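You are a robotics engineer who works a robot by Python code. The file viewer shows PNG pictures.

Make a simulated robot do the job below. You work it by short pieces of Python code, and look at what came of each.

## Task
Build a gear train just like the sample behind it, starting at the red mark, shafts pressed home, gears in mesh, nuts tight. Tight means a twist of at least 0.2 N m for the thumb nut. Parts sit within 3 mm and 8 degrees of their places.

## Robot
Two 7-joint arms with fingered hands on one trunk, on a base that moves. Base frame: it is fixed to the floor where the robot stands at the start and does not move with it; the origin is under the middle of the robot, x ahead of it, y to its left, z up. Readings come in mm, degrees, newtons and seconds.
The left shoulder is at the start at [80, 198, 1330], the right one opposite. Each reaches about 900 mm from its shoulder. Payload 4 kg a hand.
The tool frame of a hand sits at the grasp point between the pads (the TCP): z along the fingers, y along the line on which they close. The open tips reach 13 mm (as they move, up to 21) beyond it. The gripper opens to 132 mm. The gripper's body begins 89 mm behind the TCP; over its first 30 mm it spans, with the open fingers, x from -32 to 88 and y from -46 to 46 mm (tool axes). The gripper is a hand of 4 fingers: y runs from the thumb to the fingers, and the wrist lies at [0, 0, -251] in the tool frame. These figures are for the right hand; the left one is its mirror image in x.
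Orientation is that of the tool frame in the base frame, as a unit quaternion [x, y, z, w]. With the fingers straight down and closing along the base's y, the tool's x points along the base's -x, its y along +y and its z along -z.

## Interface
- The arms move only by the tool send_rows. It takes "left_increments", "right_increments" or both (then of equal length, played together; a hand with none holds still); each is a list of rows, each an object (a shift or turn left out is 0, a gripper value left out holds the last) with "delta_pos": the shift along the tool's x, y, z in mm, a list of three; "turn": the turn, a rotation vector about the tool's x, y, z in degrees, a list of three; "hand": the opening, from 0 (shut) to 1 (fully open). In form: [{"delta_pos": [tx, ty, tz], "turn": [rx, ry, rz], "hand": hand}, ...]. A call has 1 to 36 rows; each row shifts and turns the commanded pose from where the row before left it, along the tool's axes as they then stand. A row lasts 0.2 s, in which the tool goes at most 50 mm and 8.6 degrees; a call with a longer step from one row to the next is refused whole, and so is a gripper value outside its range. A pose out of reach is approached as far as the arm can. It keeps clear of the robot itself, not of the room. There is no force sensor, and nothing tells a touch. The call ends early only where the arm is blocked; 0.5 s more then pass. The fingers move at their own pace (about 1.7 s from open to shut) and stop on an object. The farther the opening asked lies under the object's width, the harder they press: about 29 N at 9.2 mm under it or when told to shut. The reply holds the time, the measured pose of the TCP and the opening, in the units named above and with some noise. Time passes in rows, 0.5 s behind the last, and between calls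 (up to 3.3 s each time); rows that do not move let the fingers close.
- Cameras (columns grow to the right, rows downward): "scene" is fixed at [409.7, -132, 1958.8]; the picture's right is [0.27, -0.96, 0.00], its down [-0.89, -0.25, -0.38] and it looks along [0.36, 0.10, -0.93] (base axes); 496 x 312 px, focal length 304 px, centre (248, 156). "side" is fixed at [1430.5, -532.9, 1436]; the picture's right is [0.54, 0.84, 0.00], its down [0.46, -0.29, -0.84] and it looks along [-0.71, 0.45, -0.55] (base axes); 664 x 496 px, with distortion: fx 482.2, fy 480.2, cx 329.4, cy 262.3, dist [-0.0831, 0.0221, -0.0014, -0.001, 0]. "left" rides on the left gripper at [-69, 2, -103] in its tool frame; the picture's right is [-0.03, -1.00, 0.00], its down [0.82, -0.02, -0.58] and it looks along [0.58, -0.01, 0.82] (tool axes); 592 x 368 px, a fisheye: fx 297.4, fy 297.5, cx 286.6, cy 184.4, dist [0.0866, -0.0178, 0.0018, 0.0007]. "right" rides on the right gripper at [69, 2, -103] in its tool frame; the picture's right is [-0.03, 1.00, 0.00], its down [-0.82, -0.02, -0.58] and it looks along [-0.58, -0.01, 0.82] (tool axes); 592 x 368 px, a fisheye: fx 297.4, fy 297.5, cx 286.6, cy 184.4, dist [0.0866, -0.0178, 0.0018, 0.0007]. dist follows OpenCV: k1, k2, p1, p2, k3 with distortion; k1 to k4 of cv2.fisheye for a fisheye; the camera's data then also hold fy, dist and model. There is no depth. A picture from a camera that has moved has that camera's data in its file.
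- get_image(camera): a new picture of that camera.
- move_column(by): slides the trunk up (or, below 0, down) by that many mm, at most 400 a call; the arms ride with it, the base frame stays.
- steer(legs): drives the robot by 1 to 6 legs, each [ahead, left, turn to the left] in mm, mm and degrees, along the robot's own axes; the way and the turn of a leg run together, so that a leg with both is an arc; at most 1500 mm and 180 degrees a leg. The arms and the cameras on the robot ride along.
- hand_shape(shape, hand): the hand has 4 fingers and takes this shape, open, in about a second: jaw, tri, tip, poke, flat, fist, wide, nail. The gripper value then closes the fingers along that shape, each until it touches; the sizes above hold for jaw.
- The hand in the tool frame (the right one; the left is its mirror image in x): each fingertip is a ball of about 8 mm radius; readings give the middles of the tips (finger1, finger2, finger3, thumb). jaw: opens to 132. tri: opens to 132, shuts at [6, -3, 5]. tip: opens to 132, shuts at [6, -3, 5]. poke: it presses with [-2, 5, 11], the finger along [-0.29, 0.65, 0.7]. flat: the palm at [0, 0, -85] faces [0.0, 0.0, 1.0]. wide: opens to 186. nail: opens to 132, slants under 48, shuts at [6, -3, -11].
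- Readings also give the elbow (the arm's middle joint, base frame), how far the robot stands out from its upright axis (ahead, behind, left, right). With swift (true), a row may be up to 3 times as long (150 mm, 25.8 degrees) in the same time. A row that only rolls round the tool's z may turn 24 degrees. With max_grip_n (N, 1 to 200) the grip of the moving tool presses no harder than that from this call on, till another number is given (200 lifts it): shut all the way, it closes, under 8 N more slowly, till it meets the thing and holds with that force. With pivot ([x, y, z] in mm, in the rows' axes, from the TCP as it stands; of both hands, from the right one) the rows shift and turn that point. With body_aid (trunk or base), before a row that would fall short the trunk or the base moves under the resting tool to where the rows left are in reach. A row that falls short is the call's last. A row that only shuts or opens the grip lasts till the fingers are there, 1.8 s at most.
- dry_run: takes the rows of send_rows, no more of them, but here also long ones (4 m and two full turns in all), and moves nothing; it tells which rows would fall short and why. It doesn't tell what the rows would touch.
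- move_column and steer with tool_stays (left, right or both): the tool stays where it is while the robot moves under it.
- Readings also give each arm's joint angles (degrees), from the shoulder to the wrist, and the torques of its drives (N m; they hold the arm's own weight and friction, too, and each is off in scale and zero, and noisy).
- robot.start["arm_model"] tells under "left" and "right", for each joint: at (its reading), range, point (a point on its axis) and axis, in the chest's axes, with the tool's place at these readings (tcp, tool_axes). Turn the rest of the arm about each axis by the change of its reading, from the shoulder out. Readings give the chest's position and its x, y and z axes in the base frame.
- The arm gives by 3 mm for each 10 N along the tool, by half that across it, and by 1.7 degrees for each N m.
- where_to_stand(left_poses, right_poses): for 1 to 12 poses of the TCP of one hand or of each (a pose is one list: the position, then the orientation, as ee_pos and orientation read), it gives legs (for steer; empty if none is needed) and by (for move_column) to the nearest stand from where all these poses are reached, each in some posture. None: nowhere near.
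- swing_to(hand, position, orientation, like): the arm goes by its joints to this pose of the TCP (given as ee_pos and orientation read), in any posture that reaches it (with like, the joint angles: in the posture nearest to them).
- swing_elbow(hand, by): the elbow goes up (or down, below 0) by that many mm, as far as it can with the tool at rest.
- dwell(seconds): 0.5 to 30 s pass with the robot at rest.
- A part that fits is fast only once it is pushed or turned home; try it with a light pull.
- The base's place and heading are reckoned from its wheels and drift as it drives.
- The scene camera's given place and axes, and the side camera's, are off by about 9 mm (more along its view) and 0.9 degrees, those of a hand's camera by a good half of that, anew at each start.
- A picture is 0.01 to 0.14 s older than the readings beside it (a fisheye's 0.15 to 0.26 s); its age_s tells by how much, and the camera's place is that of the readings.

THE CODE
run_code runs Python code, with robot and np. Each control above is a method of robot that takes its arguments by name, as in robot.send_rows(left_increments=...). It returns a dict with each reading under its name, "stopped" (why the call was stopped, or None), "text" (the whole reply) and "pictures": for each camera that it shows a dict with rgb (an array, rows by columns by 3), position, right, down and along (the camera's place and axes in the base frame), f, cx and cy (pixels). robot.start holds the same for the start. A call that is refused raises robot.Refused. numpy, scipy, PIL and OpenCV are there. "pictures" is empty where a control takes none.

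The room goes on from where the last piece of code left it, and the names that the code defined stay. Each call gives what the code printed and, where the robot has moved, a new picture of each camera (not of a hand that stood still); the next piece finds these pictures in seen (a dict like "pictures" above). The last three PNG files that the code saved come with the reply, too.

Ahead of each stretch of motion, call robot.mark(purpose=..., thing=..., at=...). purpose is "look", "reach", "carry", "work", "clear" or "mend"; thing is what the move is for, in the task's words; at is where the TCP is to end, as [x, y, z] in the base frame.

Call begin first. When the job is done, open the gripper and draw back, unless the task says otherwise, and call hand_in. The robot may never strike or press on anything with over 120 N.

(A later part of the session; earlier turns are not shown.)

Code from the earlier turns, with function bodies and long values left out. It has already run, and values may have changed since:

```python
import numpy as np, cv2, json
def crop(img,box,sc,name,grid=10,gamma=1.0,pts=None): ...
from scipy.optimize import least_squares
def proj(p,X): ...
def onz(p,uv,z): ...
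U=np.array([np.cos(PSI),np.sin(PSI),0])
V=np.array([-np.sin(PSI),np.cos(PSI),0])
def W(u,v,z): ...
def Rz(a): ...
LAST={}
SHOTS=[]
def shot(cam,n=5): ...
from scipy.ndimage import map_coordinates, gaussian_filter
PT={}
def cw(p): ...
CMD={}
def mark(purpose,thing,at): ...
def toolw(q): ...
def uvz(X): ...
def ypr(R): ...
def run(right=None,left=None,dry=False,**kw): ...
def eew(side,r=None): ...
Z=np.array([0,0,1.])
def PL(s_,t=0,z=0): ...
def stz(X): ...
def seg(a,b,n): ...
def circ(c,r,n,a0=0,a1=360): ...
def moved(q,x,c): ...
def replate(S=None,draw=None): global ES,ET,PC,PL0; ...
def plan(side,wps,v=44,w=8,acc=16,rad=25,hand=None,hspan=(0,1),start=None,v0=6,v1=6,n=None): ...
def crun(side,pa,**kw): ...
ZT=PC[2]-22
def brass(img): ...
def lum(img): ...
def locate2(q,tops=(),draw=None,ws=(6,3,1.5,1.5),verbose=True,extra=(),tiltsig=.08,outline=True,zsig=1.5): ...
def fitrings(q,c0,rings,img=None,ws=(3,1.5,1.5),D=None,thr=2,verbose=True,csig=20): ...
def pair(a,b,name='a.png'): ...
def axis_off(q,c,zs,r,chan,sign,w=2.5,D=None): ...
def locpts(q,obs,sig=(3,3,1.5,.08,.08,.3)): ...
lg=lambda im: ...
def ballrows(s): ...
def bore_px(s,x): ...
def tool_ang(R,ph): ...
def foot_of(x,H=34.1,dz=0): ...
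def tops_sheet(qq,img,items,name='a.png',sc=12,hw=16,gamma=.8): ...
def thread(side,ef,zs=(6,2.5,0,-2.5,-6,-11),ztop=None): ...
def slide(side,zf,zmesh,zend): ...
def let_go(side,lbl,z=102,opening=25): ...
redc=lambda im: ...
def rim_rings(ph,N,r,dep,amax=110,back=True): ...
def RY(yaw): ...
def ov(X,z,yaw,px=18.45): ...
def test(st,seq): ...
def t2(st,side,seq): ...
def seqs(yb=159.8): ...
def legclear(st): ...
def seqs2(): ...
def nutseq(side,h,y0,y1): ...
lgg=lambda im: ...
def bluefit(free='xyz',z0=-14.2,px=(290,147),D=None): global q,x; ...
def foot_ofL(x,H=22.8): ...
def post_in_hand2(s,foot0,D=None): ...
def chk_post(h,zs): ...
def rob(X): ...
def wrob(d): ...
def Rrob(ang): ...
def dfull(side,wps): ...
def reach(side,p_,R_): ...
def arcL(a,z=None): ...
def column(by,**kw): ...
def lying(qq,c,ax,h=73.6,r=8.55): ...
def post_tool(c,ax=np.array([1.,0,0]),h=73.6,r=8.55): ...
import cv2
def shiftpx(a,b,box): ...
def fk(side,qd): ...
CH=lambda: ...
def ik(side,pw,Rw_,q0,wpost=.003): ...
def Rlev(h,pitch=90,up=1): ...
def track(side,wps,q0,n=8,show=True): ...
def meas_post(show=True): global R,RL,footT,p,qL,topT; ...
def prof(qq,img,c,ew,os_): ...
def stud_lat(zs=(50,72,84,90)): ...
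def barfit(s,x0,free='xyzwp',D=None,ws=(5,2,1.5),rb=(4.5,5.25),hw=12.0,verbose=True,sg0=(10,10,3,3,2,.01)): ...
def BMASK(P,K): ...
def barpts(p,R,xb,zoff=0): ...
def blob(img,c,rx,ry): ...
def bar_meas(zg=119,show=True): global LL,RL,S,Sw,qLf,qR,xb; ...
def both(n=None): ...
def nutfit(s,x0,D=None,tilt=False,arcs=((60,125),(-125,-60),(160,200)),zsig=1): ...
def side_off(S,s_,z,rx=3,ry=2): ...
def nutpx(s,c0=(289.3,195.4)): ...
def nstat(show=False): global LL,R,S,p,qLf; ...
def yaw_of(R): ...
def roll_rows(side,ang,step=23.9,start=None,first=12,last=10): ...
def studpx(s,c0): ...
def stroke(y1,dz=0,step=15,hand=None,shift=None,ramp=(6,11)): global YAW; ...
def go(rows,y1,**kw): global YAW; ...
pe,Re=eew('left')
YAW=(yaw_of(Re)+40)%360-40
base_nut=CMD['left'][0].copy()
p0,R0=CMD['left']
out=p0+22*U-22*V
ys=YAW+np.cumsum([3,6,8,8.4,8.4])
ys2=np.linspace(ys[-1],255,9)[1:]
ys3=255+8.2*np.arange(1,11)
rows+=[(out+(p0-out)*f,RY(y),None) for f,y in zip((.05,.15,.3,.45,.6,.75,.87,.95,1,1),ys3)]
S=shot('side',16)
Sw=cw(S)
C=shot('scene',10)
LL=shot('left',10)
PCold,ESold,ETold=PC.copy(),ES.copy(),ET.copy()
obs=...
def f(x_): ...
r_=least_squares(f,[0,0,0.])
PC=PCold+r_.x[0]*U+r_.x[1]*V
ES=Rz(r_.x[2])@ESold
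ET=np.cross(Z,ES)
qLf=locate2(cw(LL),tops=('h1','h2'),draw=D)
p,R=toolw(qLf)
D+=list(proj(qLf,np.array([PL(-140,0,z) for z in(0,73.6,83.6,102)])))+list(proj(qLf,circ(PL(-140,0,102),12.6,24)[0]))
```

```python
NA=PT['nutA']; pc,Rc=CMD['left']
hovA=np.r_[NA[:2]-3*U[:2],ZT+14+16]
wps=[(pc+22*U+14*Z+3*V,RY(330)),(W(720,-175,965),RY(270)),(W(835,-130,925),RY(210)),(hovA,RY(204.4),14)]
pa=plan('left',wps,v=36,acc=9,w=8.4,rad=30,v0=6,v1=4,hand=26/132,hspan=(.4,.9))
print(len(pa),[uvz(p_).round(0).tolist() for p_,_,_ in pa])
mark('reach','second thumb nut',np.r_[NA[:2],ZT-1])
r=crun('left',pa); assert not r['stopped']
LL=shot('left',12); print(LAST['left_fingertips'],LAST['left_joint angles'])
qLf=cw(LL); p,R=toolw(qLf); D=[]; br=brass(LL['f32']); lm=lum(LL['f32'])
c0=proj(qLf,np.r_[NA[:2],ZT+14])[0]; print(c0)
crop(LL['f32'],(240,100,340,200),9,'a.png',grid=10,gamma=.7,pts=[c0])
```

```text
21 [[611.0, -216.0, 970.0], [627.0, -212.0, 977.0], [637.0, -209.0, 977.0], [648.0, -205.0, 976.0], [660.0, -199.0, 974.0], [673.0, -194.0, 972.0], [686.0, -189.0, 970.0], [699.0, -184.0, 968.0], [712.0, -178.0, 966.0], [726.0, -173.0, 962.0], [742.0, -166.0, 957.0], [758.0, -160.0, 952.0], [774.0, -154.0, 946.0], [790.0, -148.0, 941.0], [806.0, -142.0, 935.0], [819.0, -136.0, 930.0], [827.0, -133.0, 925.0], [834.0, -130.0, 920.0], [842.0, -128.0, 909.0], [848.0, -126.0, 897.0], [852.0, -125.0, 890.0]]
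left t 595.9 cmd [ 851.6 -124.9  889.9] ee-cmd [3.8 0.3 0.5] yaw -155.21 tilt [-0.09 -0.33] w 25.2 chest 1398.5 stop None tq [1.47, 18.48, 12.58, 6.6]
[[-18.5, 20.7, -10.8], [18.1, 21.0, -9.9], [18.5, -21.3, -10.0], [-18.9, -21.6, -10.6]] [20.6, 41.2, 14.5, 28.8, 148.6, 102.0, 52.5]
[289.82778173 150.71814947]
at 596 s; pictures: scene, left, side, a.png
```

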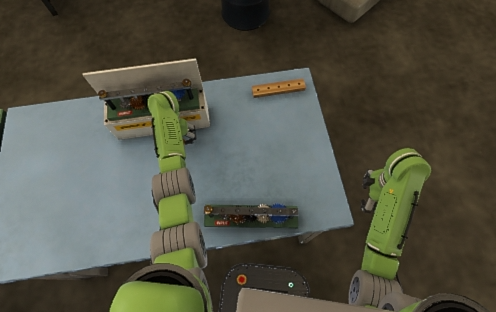

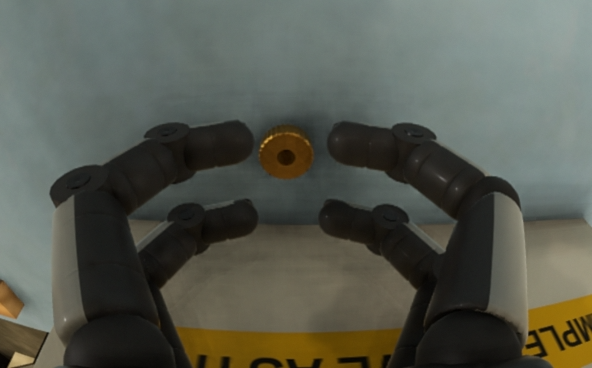

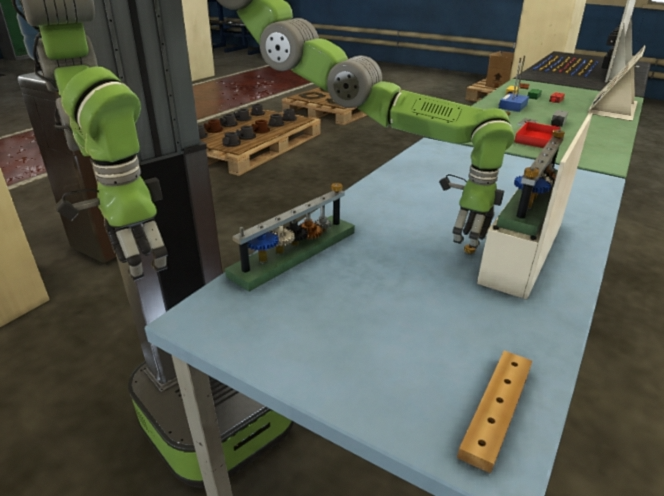

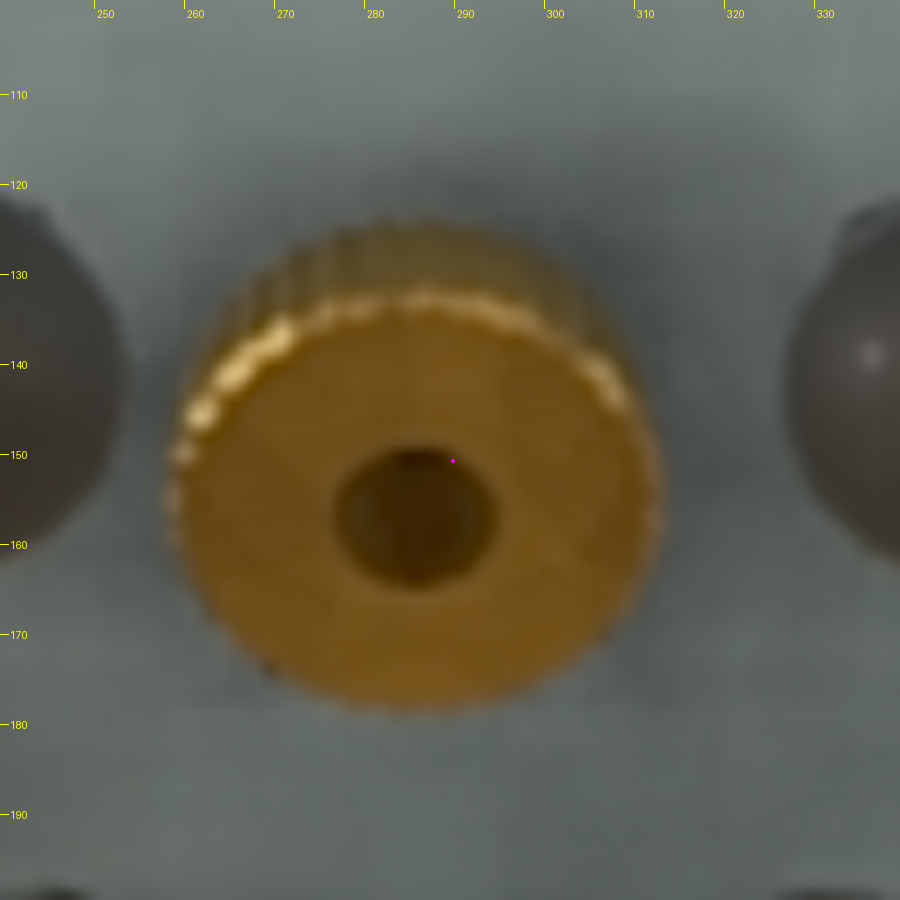

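```python
c_,r_,z_=fitrings(qLf,np.ravel(onz(qLf,np.array([[285.7,157]]),ZT+13.5)),[(12.4,1,ZT+13.2,.5,[(95,265)],-1,br),(4.1,1,ZT+13.9,.5,[(-180,180)],1,lm),(12,.05,ZT+3.5,3,[(-55,55)],-1,br)],thr=1)
e=R.T@(np.r_[c_,ZT+13.5]-p); print(uvz(np.r_[c_,0]),r_,'in tool',e.round(2),uvz(p),'box foot',uvz(np.ravel(onz(qLf,np.array([[290,226.]]),ZT))))
assert abs(e[0])<8 and abs(e[1])<6
pc,Rc=CMD['left']; tg=pc+R@np.array([e[0]-.3,e[1]+.2,0]); tg[2]=pc[2]-(p[2]-(ZT-1.8))
r=crun('left',plan('left',[(np.r_[tg[:2],pc[2]-11],Rc),(tg,Rc)],v=11,acc=5,rad=5,v0=5,v1=2.5,hand=19/132,hspan=(0,.8))); assert not r['stopped']
LL=shot('left',10); D=[]; xn,e=nutfit(LL,[0,-.2,-16.3],D,arcs=((85,275),),zsig=.3); print(LAST['left_fingertips'])
crop(LL['f32'],(230,110,350,250),7,'a.png',grid=10,gamma=.7,pts=D)
```

```text
rings r [12.55  4.24 12.03] z [873.12 873.97 863.53] n [34, 72, 22] med [0.09, 0.1, 0.15]
[ 858.1 -126.8    0. ] [12.54764757  4.24253341 12.02509281] in tool [ 3.51  0.69 15.56] [ 854.6 -126.   889. ] box foot [ 915.6 -123.7  859.9]
left t 597.7 cmd [ 854.8 -125.8  859. ] ee-cmd [3.  1.6 0.2] yaw -155.21 tilt [-0.09 -0.33] w 18.4 chest 1390.9 stop None tq [0.82, 19.2, 12.39, 6.46]
hub top in tool [ -1.07   1.15 -16.23] tilt [ 0. -0.] n [47, 90] med [0.28, 0.09]
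[[-17.9, 17.5, -10.3], [17.6, 17.7, -11.3], [17.6, -18.7, -11.2], [-19.7, -16.6, -11.4]]
at 598 s; pictures: scene, left, side, a.png
```

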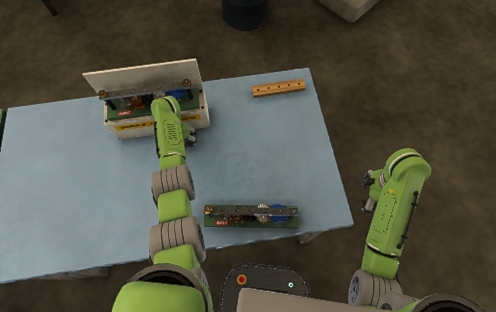

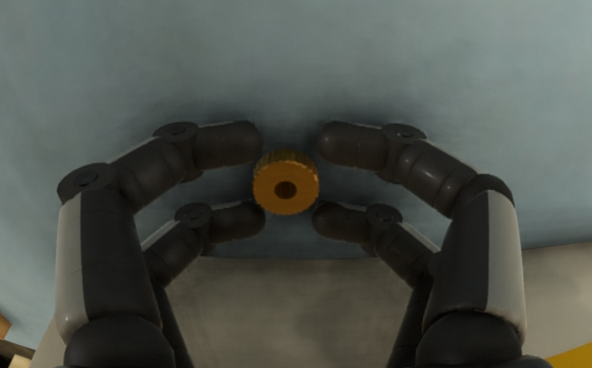

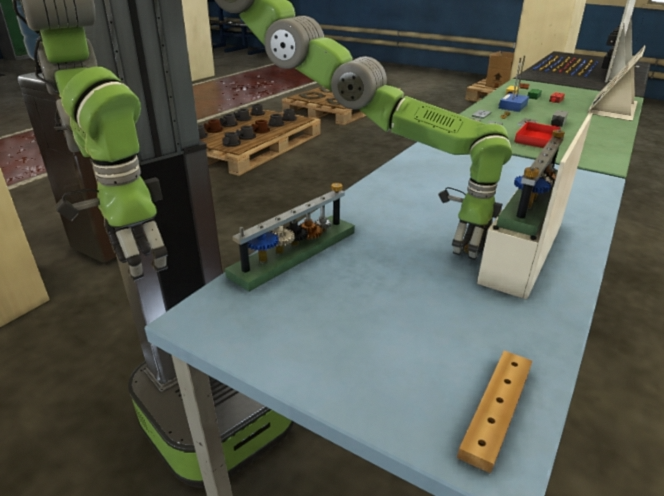

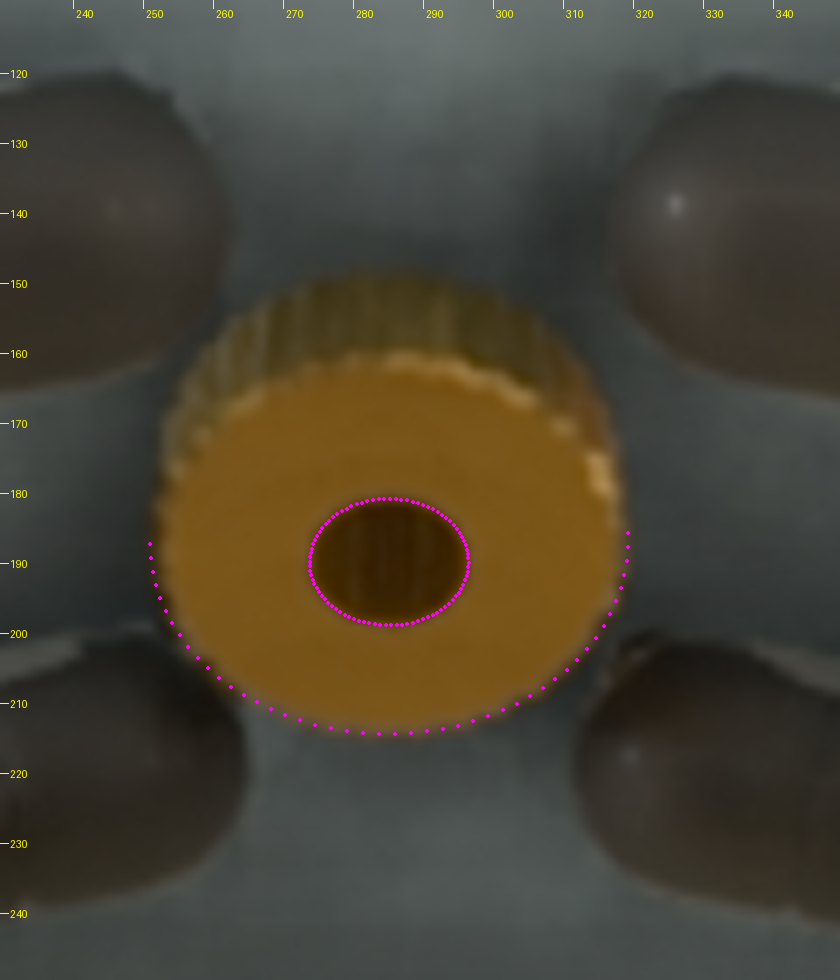

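```python
pc,Rc=CMD['left']; tg=pc+Rc@np.array([-.9,1.2,0])
r=run(left=[(tg,Rc,None),(tg,Rc,0.)]+[(tg,Rc,None)]*2,max_grip_n=15); assert not r['stopped']; print(LAST['left_fingertips'])
mark('carry','second thumb nut',PL(140,0,84))
r=run(left=[(tg+dz*Z-dz*.15*U,Rc,None) for dz in(2,5,9,14)]); assert not r['stopped']; print(LAST['left_fingertips'])
LL=shot('left',10); D=[]; xn,e=nutfit(LL,[.5,-.4,-17],D,zsig=.3); print(nutpx(LL))
crop(LL['f32'],(230,110,350,250),6,'a.png',grid=10,gamma=.7,pts=D)
```

```text
left t 599.4 cmd [ 853.9 -127.   859. ] ee-cmd [3.3 0.4 0.1] yaw -155.21 tilt [-0.09 -0.33] w 0.0 chest 1390.9 stop None tq [1.19, 18.93, 12.53, 6.62]
[[-18.7, 4.6, -12.2], [17.9, 5.8, -12.3], [17.8, -5.4, -12.0], [-18.7, -6.1, -12.1]]
left t 600.5 cmd [ 851.8 -127.   873. ] ee-cmd [2.7 0.1 0.7] yaw -155.21 tilt [ 0.02 -0.36] w 0.0 chest 1390.9 stop None tq [1.61, 18.68, 12.64, 6.56]
[[-18.7, 4.6, -12.2], [17.9, 6.1, -10.6], [18.2, -5.6, -10.4], [-18.7, -6.1, -12.1]]
hub top in tool [  0.53  -0.95 -15.71] tilt [ 0. -0.] n [42, 90] med [0.33, 0.08]
[290.65523778 192.42284732]
at 601 s; pictures: scene, left, side, a.png
```

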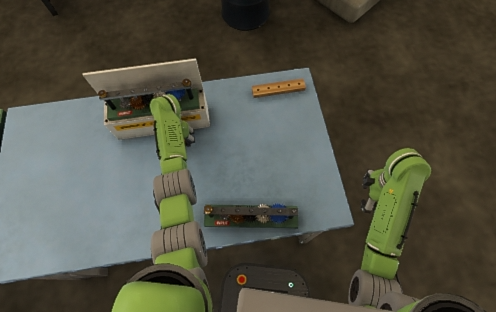

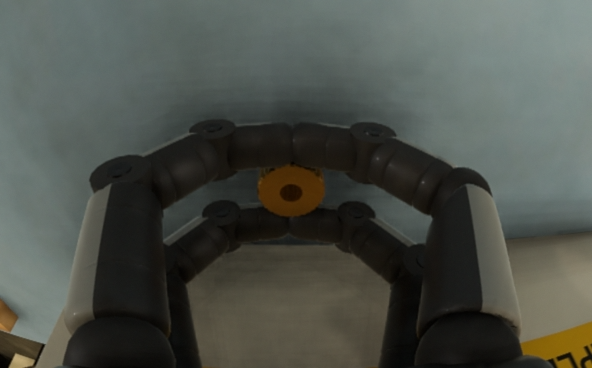

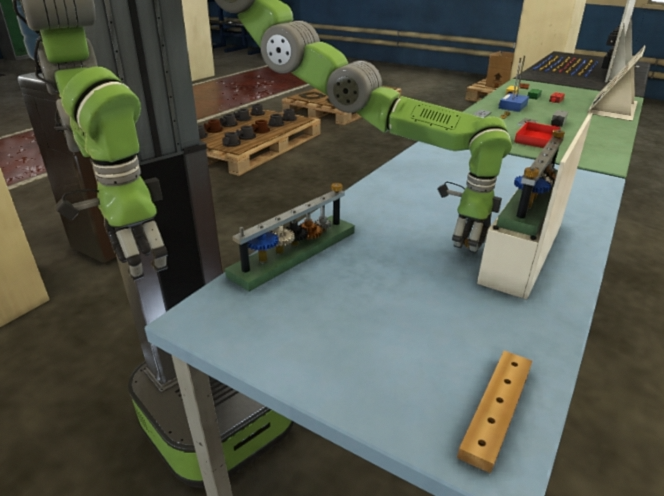

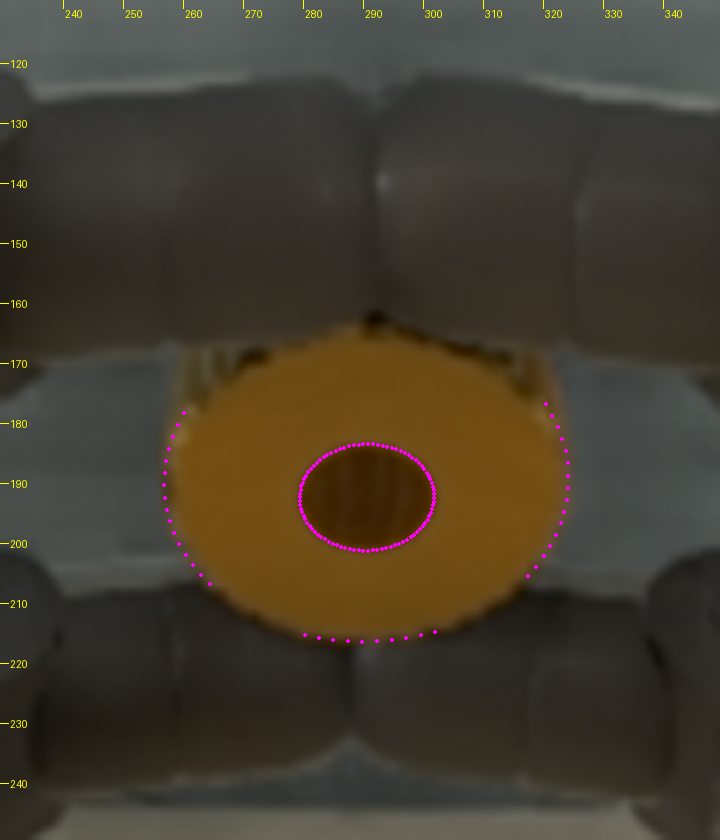

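```python
nutT=np.array([.4,-.9,-15.9]); Rg=RY(283.6); pc,Rc=CMD['left']
hov=PL(140,0,101.5+14+7)-Rg@nutT-2.0*U
wps=[(W(800,-165,925),RY(210)),(W(640,-380,1002),RY(255)),(np.r_[hov[:2]+[22*U[0]+14*V[0],22*U[1]+14*V[1]],hov[2]+8],RY(279)),(hov,Rg,12)]
pa=plan('left',wps,v=38,acc=9,w=8.3,rad=45,v0=6,v1=4)
print(len(pa),[stz(p_).round(0).tolist() for p_,_,_ in pa])
r=crun('left',pa); assert not r['stopped']; print(LAST['left_fingertips'],LAST['left_joint angles'],LAST['left joints allow a turn about the tool\'s z of'])
LL=shot('left',10); D=[]; xn,e=nutfit(LL,nutT,D,zsig=.2); print(nutpx(LL))
qLf=locate2(cw(LL),draw=D); p,R=toolw(qLf); print(stz(p+R@nutT)-[140,0,0],stz(eew('left')[0]))
a,w,e=axis_off(qLf,PL(140),PC[2]+np.array([6,12,18,24,30]),8.55,lum(LL['f32']),1,D=D); print('post',a.round(2),w.round(2),e.round(2))
S=shot('side',16); c=proj(cw(S),PL(140,0,100))[0]
pair(crop(LL['f32'],(180,0,400,250),4,None,grid=10,gamma=.7,pts=D),crop(S['f32'],(c[0]-25,c[1]-25,c[0]+25,c[1]+20),16,None,grid=5,gamma=.8,pts=proj(cw(S),np.array([PL(140,0,z) for z in(60,70,90,100,110,120)]))))
```

```text
19 [[-267.0, 280.0, -2.0], [-256.0, 270.0, 10.0], [-240.0, 255.0, 27.0], [-214.0, 237.0, 45.0], [-182.0, 220.0, 57.0], [-149.0, 204.0, 68.0], [-117.0, 188.0, 78.0], [-84.0, 172.0, 89.0], [-51.0, 157.0, 99.0], [-18.0, 141.0, 110.0], [13.0, 121.0, 117.0], [43.0, 97.0, 119.0], [70.0, 70.0, 117.0], [93.0, 48.0, 116.0], [109.0, 31.0, 115.0], [119.0, 22.0, 114.0], [127.0, 13.0, 112.0], [135.0, 5.0, 109.0], [141.0, -1.0, 107.0]]
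left t 605.3 cmd [ 493.  -480.4  988.5] ee-cmd [2.8 0.1 0.4] yaw -76.56 tilt [ 0.04 -0.36] w 0.0 chest 1394.4 stop None tq [1.54, 9.38, 11.27, 6.59]
[[-18.7, 4.6, -12.2], [17.9, 6.1, -10.6], [18.2, -5.6, -10.4], [-18.7, -6.1, -12.1]] [-39.9, -17.3, 55.9, 80.0, 105.1, 164.8, 148.5] [340.0, -20.0]
hub top in tool [  1.18  -0.92 -14.7 ] tilt [-0.  0.] n [42, 90] med [0.68, 0.12]
[289.86791161 192.08818615]
locate n [94, 4] med [0.11, 0.22] shift [ 1.29 -2.4  -0.3 ] [ 0.02 -0.02 -0.05] bias [0.42 0.14] sig [0.37 1.33 0.74]
[  2.44  -1.39 122.87] [140.14   1.7  107.02]
post [-0.58 -0.2  -0.36 -0.28 -0.09] [8.14 8.48 7.98 8.05 8.08] [ 0.01 -1.  ]
at 605 s; pictures: scene, left, side, a.png
```

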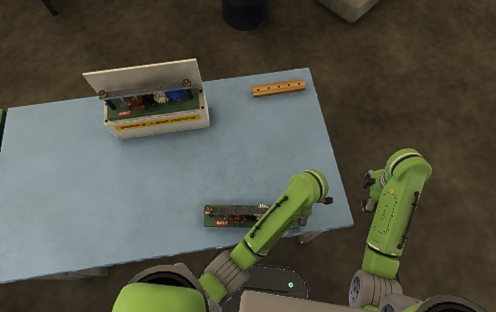

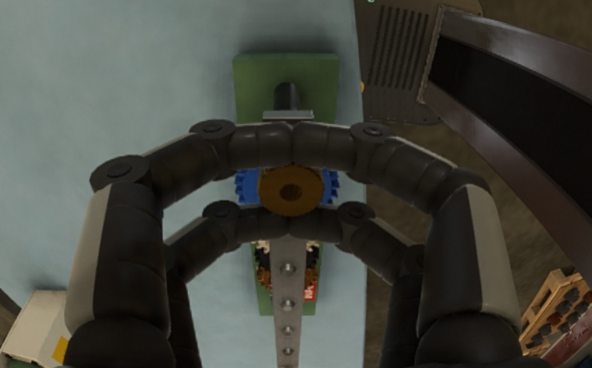

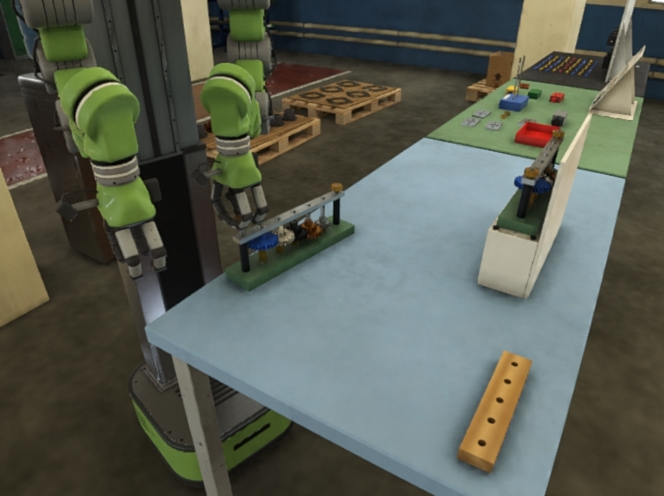

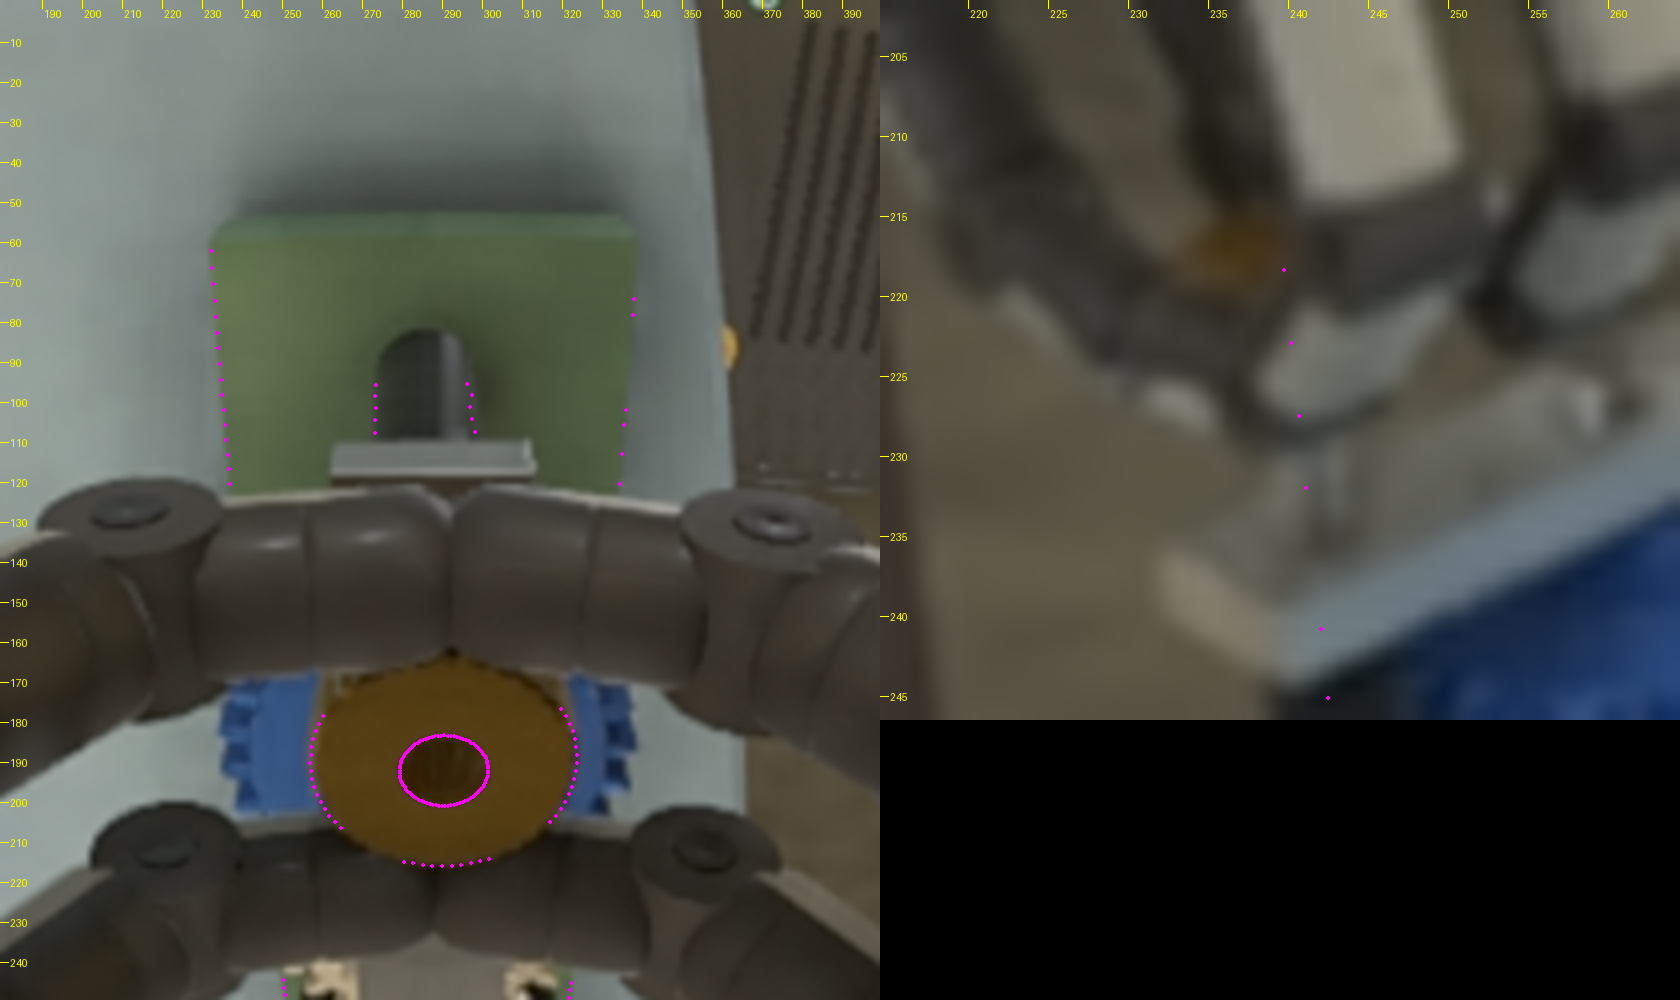

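```python
def bar_feats(img,s_end=155):
    G=[]; gi=gaussian_filter(img,(.4,.4,0)); sg=np.sign(s_end)
    for z,kind in((73.6,'e1'),(83.6,'e2')):
        X,T=seg(PL(s_end,-9*sg,z),PL(s_end,9*sg,z),10); G.append(dict(X=X,T=T,ch=lum(gi),sg=0,thr=5,kind=kind,bs=.15,b0=0))
    X,T=seg(PL(165*sg,-33*sg,0),PL(165*sg,33*sg,0),20); G.append(dict(X=X,T=T,ch=lum(gi),sg=0,thr=1.5,kind='pe',bs=.15,b0=0))
    X,T=seg(PL(165*sg,-33*sg,-22),PL(165*sg,33*sg,-22),20); G.append(dict(X=X,T=T,ch=gi,sg=0,thr=4,kind='pb',bs=.3,b0=0))
    for t_ in(-12,12):
        X,T=seg(PL(-60*sg,t_,83.6),PL(70*sg,t_,83.6),30); G.append(dict(X=X,T=T,ch=gi,sg=0,thr=5,kind='bs',bs=.3,b0=0))
    return G
D=[]; qLf=locate2(cw(LL),tops=('h4','h3','h2'),draw=D,extra=bar_feats(LL['f32']),ws=(3,2,1.5,1.5)); p,R=toolw(qLf); print(stz(p+R@nutT)-[140,0,0],stz(p+R@xn[:3])-[140,0,0])
pair(crop(LL['f32'],(225,45,345,130),8,None,grid=10,gamma=.7,pts=D),crop(LL['f32'],(255,240,325,368),7,None,grid=10,gamma=.7,pts=D))
```

```text
locate n [95, 3, 19, 28, 27, 10, 10, 17, 18, 30, 30] med [0.1, 0.31, 0.42, 0.2, 0.19, 0.19, 0.06, 0.15, 0.15, 0.21, 0.22] shift [ 0.66 -2.3  -0.32] [-0.07  0.01 -0.05] bias [ 0.37  0.15  0.52  0.1   0.32  0.07 -0.28 -0.   -0.25  0.46  0.72] sig [0.08 0.1  0.14]
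[  1.79  -1.28 122.85] [  1.02  -1.29 121.65]
at 605 s; pictures: a.png
```

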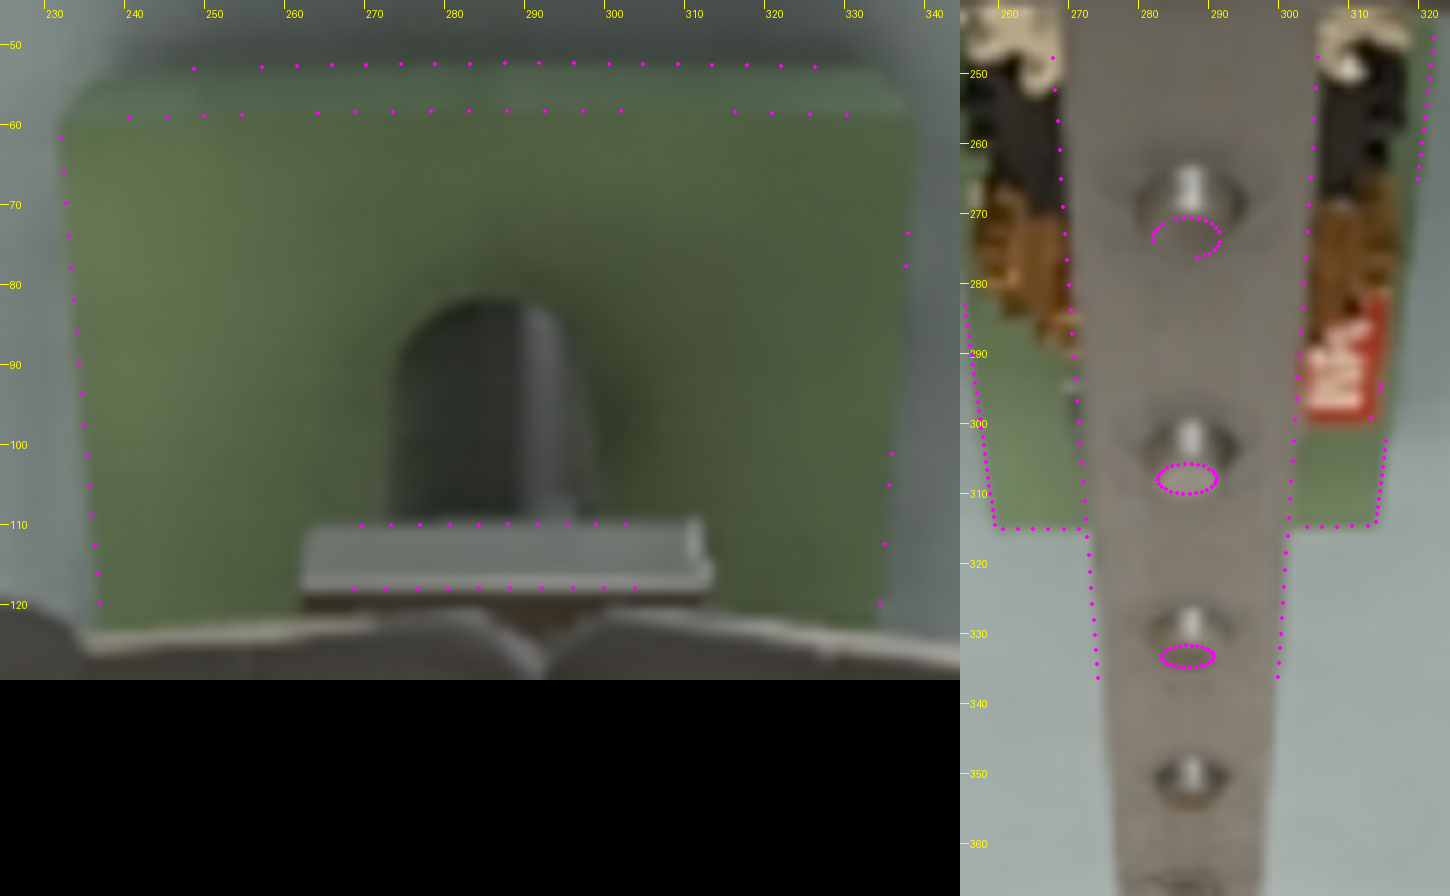

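```python
def see_nutR(show=False):
    global LL,qLf,p,R,xn
    LL=shot('left',10); D=[]; xn,e=nutfit(LL,xn[:3],D,zsig=.2)
    qLf=locate2(cw(LL),tops=('h4','h3','h2'),draw=D,extra=bar_feats(LL['f32']),ws=(4,2,1.5,1.5)); p,R=toolw(qLf); ef=stz(p+R@xn[:3])-[140,0,0]; print('nut top',ef.round(2),'tool',stz(p).round(2),'bore px',nutpx(LL).round(2))
    if show: crop(LL['f32'],(215,40,365,330),3,'a.png',grid=10,gamma=.7,pts=D)
    return ef
pc,Rc=CMD['left']; d=-1.0*ES+1.3*ET
r=run(left=[(pc+d*f-dz*Z,Rc,None) for f,dz in((.7,1.5),(1,3),(1,4))]); assert not r['stopped']
ef=see_nutR(True)
```

```text
left t 606.1 cmd [ 494.5 -479.7  984.5] ee-cmd [ 4.1 -0.  -0.6] yaw -76.49 tilt [-0.01 -0.26] w 0.0 chest 1396.3 stop None tq [1.4, 9.08, 11.06, 6.95]
hub top in tool [  1.19  -0.91 -14.71] tilt [-0.  0.] n [42, 90] med [0.66, 0.09]
locate n [84, 4, 21, 25, 26, 10, 10, 19, 19, 27, 27] med [0.14, 0.16, 0.44, 0.18, 0.27, 0.11, 0.06, 0.07, 0.06, 0.24, 0.12] shift [ 1.8  -0.11  4.6 ] [-0.09  0.07 -0.15] bias [ 1.22  0.13 -0.52 -0.68 -0.76 -0.08 -0.32  0.71  0.81  0.68 -0.14] sig [0.1  0.14 0.24]
nut top [1.1000e-01 1.3600e+00 1.2271e+02] tool [141.39   2.22 108.01] bore px [289.92 192.03]
at 606 s; pictures: scene, left, side, a.png
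```

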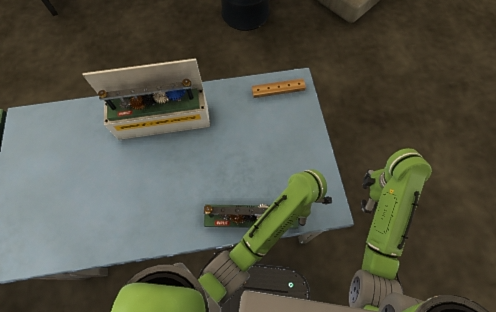

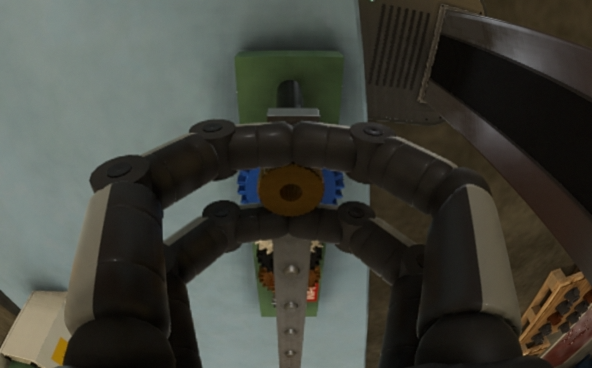

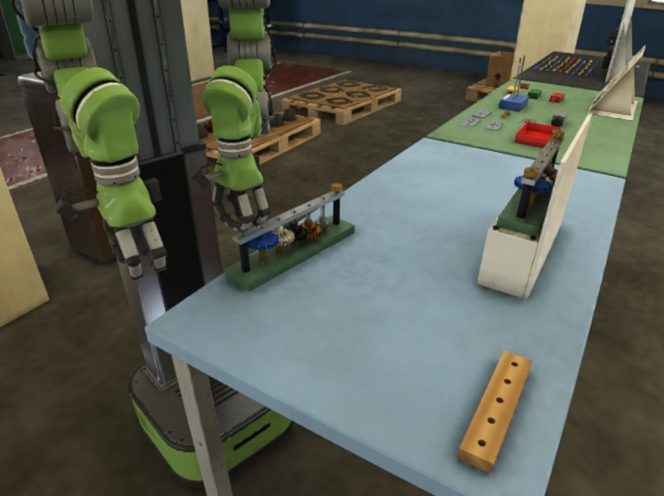

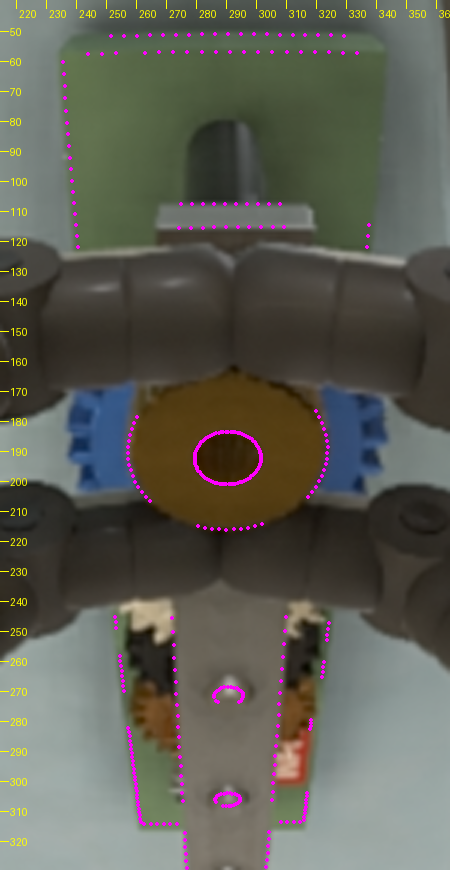

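```python
def see_nutR(show=False,new=True,sh=(.66,-1.6,-.3)):
    global LL,qLf,p,R,xn
    if new: LL=shot('left',10)
    D=[]; xn,e=nutfit(LL,xn[:3],D,zsig=.2); q0=cw(LL); q0=moved(q0,np.r_[sh[0]*ES+sh[1]*ET+sh[2]*Z,0,0,0],toolw(q0)[0])
    qLf=locate2(q0,tops=('h4','h3','h2'),draw=D,extra=bar_feats(LL['f32']),ws=(2.9,2,1.5,1.5),zsig=.6); p,R=toolw(qLf); ef=stz(p+R@xn[:3])-[140,0,0]; print('nut top',ef.round(2),'tool',stz(p).round(2),'bore px',nutpx(LL).round(2))
    if show: crop(LL['f32'],(215,40,365,330),4,'a.png',grid=10,gamma=.7,pts=D)
    return ef
ef=see_nutR(True,False)
```

```text
hub top in tool [  1.18  -0.91 -14.71] tilt [-0.  0.] n [42, 90] med [0.66, 0.09]
locate n [91, 5, 14, 23, 26, 10, 10, 19, 19, 28, 27] med [0.15, 0.33, 0.69, 0.54, 0.46, 0.08, 0.04, 0.07, 0.07, 0.21, 0.17] shift [0.56 1.4  3.27] [-0.07  0.01 -0.12] bias [ 0.96  0.12  0.32 -0.14 -0.34 -0.02 -0.14  0.37  0.43  0.6   0.21] sig [0.11 0.12 0.29]
nut top [ -0.46   1.26 121.09] tool [140.82   2.14 106.39] bore px [289.92 192.03]
at 606 s; pictures: a.png
```

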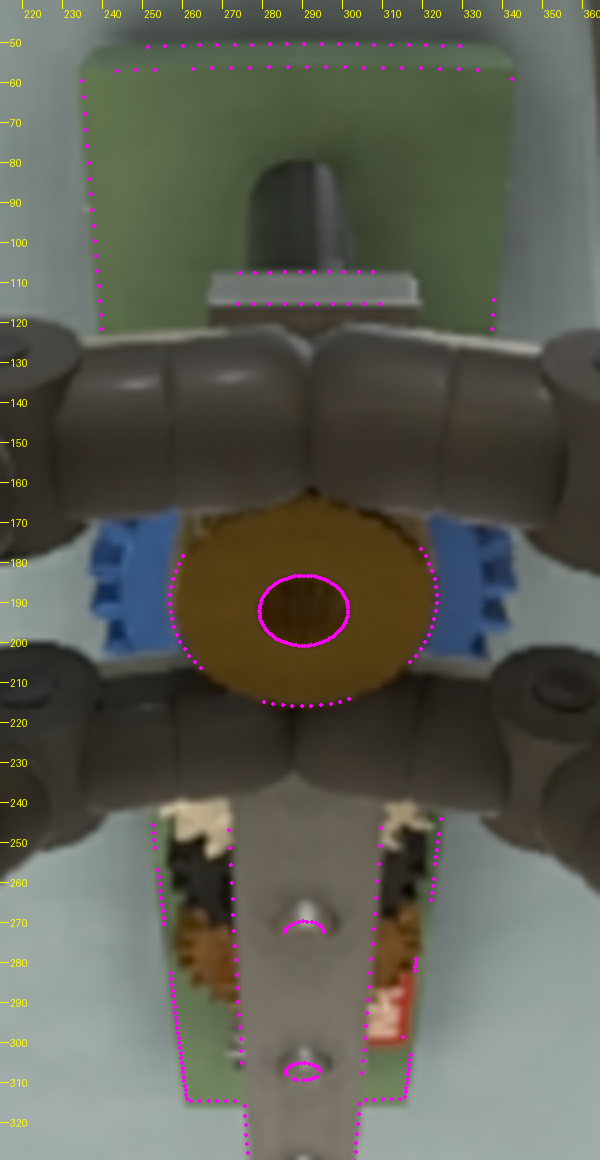

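```python
Lprev=[s_ for s_ in SHOTS if s_['cam']=='left'][-2]
qP=locate2(cw(Lprev),tops=('h4','h3','h2'),extra=bar_feats(Lprev['f32']),ws=(3,2,1.5,1.5))
def trackpose(qP,new,Xs,hw=6,srch=9,sig=(5,5,3,.08,.08,.3)):
    q1=cw(new); obs=[]; A=qP['f32'].astype(np.float32); B=new['f32'].astype(np.float32)
    for X in Xs:
        a=proj(qP,X)[0]; b=proj(q1,X)[0]; T=cv2.getRectSubPix(A,(2*hw+1,2*hw+1),tuple(map(float,a))); I=cv2.getRectSubPix(B,(2*(hw+srch)+1,)*2,tuple(map(float,b)))
        M=cv2.matchTemplate(I,T,cv2.TM_CCOEFF_NORMED); j,i=np.unravel_index(M.argmax(),M.shape)
        if M.max()<.8 or min(i,j)==0 or max(i,j)==2*srch: continue
        dx=(M[j,i-1]-M[j,i+1])/(2*(M[j,i-1]-2*M[j,i]+M[j,i+1])); dy=(M[j-1,i]-M[j+1,i])/(2*(M[j-1,i]-2*M[j,i]+M[j+1,i]))
        obs.append((X,b+[i+dx-srch,j+dy-srch],.25))
    return locpts(q1,obs,sig)
FX=[PL(165,37.5,0),PL(165,-37.5,0),PL(155,12,74),PL(155,-12,74),PL(-165,37.5,0),PL(-165,-37.5,0),PL(49,0,85.5),PL(4,0,85.5),PL(-41,0,85.5),PL(-88.5,0,85.5),PL(148.5,0,0)]
qLf=trackpose(qP,LL,FX); p,R=toolw(qLf); print(stz(p+R@xn[:3])-[140,0,0],stz(p),stz(toolw(qP)[0]))
```

```text
locate n [95, 3, 19, 28, 27, 10, 10, 17, 18, 30, 30] med [0.1, 0.31, 0.42, 0.2, 0.19, 0.19, 0.06, 0.15, 0.15, 0.21, 0.22] shift [ 0.66 -2.3  -0.32] [-0.07  0.01 -0.05] bias [ 0.37  0.15  0.52  0.1   0.32  0.07 -0.28 -0.   -0.25  0.46  0.72] sig [0.08 0.1  0.14]
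shift [ 0.14 -0.21 -0.04] [ 0.01 -0.07 -0.07] res [[0.1, 0.2], [0.0, -0.3], [0.0, 0.2], [0.0, -0.4], [-0.1, 0.0], [-0.2, -0.1], [0.1, -0.0], [-0.2, 0.3], [0.1, -0.0], [0.1, -0.1], [-0.1, 0.1]]
[ -1.53   1.21 118.08] [139.74   2.12 103.37] [142.3   -0.37 106.96]
at 606 s; pictures: none, as the robot has not moved
```

```python
def nutR():
    global LL,qLf,p,R
    LL=shot('left',10); qLf=trackpose(qP,LL,FX); p,R=toolw(qLf); ef=stz(p+R@xn[:3])-[140,0,0]; print('nut top',ef.round(2),'tool',stz(p).round(2),'bore px',nutpx(LL).round(2),'tq',LAST['left_joint torques']); return ef
pc,Rc=CMD['left']; d=1.15*ES-.9*ET
r=run(left=[(pc+d-.5*Z,Rc,None),(pc+d-1*Z,Rc,None)]); assert not r['stopped']
ef=nutR()
```

```text
left t 606.7 cmd [ 493.4 -480.7  983.5] ee-cmd [3.5 0.3 0. ] yaw -76.56 tilt [ 0.04 -0.36] w 0.0 chest 1396.3 stop None tq [0.96, 9.06, 11.78, 6.46]
shift [-0.63 -0.19  0.74] [-0.02 -0.01 -0.07] res [[0.3, -0.2], [-0.1, -0.0], [-0.2, 0.1], [0.3, -0.0], [-0.1, -0.1], [-0.0, 0.2], [-0.1, -0.0], [0.3, -0.0], [-0.2, 0.1]]
nut top [ -1.     0.75 116.81] tool [140.3    1.68 102.11] bore px [289.99 192.  ] tq [0.96, 9.06, 11.78, 6.46, -0.38, -0.05, 0.06]
at 607 s; pictures: scene, side
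```

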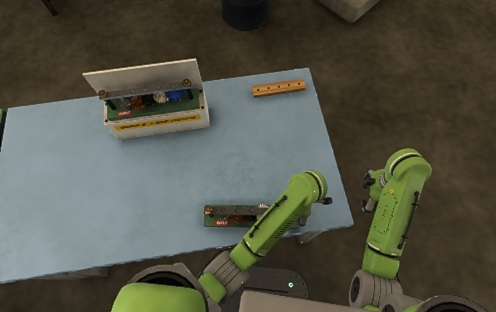

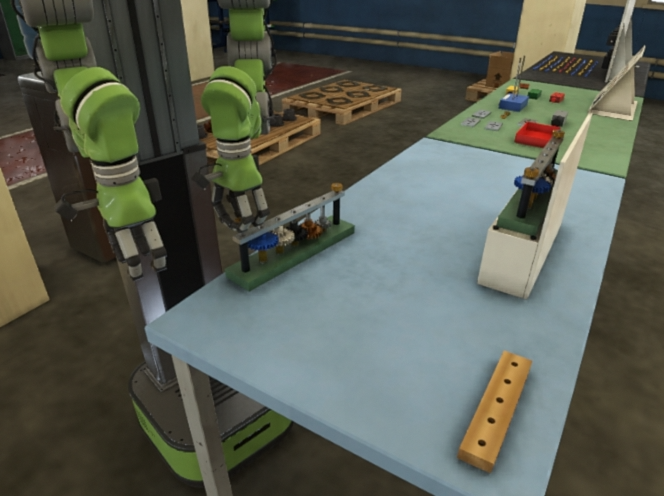

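```python
pc,Rc=CMD['left']; d=.75*ES-.65*ET
r=run(left=[(pc+d-dz*Z,Rc,None) for dz in(0,.8,2,3.2,4.4)]); assert not r['stopped']
ef=nutR()
crop(LL['f32'],(230,110,350,250),6,'a.png',grid=10,gamma=.7)
```

```text
left t 608.0 cmd [ 492.6 -481.3  979.1] ee-cmd [ 4.1  0.3 -0.6] yaw -76.56 tilt [ 0.04 -0.36] w 0.0 chest 1396.3 stop None tq [0.97, 8.85, 11.03, 6.65]
shift [-0.51 -0.81  0.44] [-0.2  -0.03  0.04] res [[0.0, -0.1], [-0.1, -0.4], [-0.5, 1.5], [0.3, 0.6], [-0.2, 0.2], [0.0, 0.0], [0.1, -0.4], [-0.1, -0.3], [0.1, 0.1], [0.1, -0.4]]
nut top [ 3.0000e-02 -1.2000e-01  1.1145e+02] tool [141.35   0.79  96.75] bore px [290.71 191.92] tq [0.97, 8.85, 11.03, 6.65, -0.16, -0.07, 0.07]
at 608 s; pictures: scene, left, side, a.png
```

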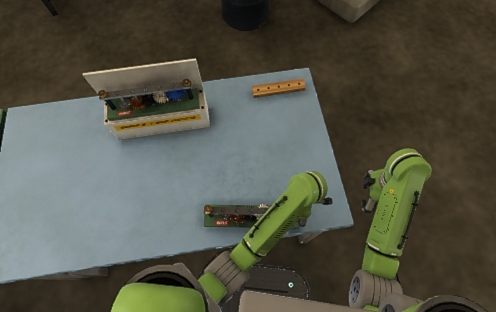

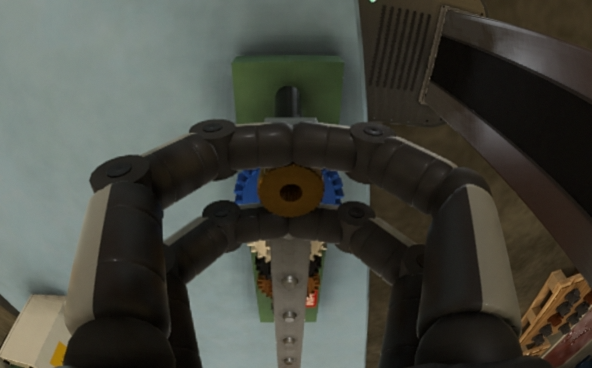

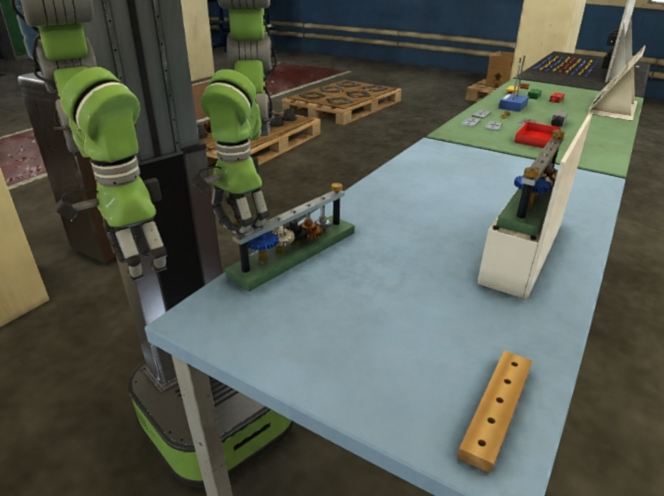

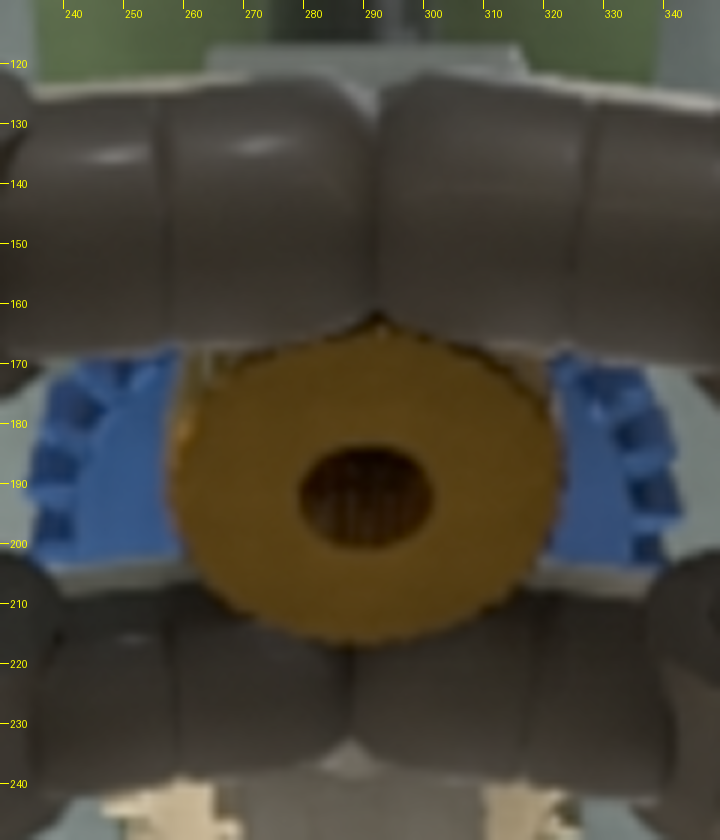

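```python
pc,Rc=CMD['left']
r=run(left=[(pc-.3*ET-dz*Z,Rc,None) for dz in(2,4.5,7,9,10.5)]); assert not r['stopped']
LL=shot('left',8); La=LL; print(studpx(LL,(290,194)),stz(eew('left')[0]),LAST['left_joint torques'])
YAW=yaw_of(CMD['left'][1]); print(YAW,ypr(CMD['left'][1]))
YAW=283.6
mark('work','thumb nut, right stud',CMD['left'][0])
rows=stroke(-25); t=run(left=rows,dry=True); print(len(rows),t); assert t.startswith('every')
go(rows,-25)
LL=shot('left',8); print(studpx(LL,(290,194)),stz(eew('left')[0])); S=shot('side',10); replate(cw(S))
pair(crop(La['f32'],(240,140,340,240),7,None,grid=10,gamma=.7),crop(LL['f32'],(240,140,340,240),7,None,grid=10,gamma=.7))
```

```text
left t 609.5 cmd [ 492.3 -481.2  968.6] ee-cmd [3.9 1.1 0.8] yaw -76.49 tilt [ 0.04 -0.36] w 0.0 chest 1398.0 stop None tq [0.68, 9.6, 10.77, 6.2]
[288.69345906 189.98416329] [139.92   1.98  87.52] [0.68, 9.6, 10.77, 6.2, 0.09, -0.09, 0.01]
282.6975617486847 yaw -76.40 tilt [0. 0.]
23 every row is in reach
left t 614.5 cmd [ 492.3 -481.2  968.6] ee-cmd [ 3.2  0.5 -0.4] yaw -24.66 tilt [0. 0.] w 0.0 chest 1392.3 stop None tq [0.42, 7.54, 13.44, 6.86]
  J [-40.2, -35.4, 92.4, 44.4, 135.1, 126.6, -129.3] tq [0.08, -0.24, -0.01]
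[288.93299326 189.08374368] [140.59   1.45  86.32]
plate moved [ 0.05 -0.14  0.05] res 0.16
at 614 s; pictures: scene, left, side, a.png
```

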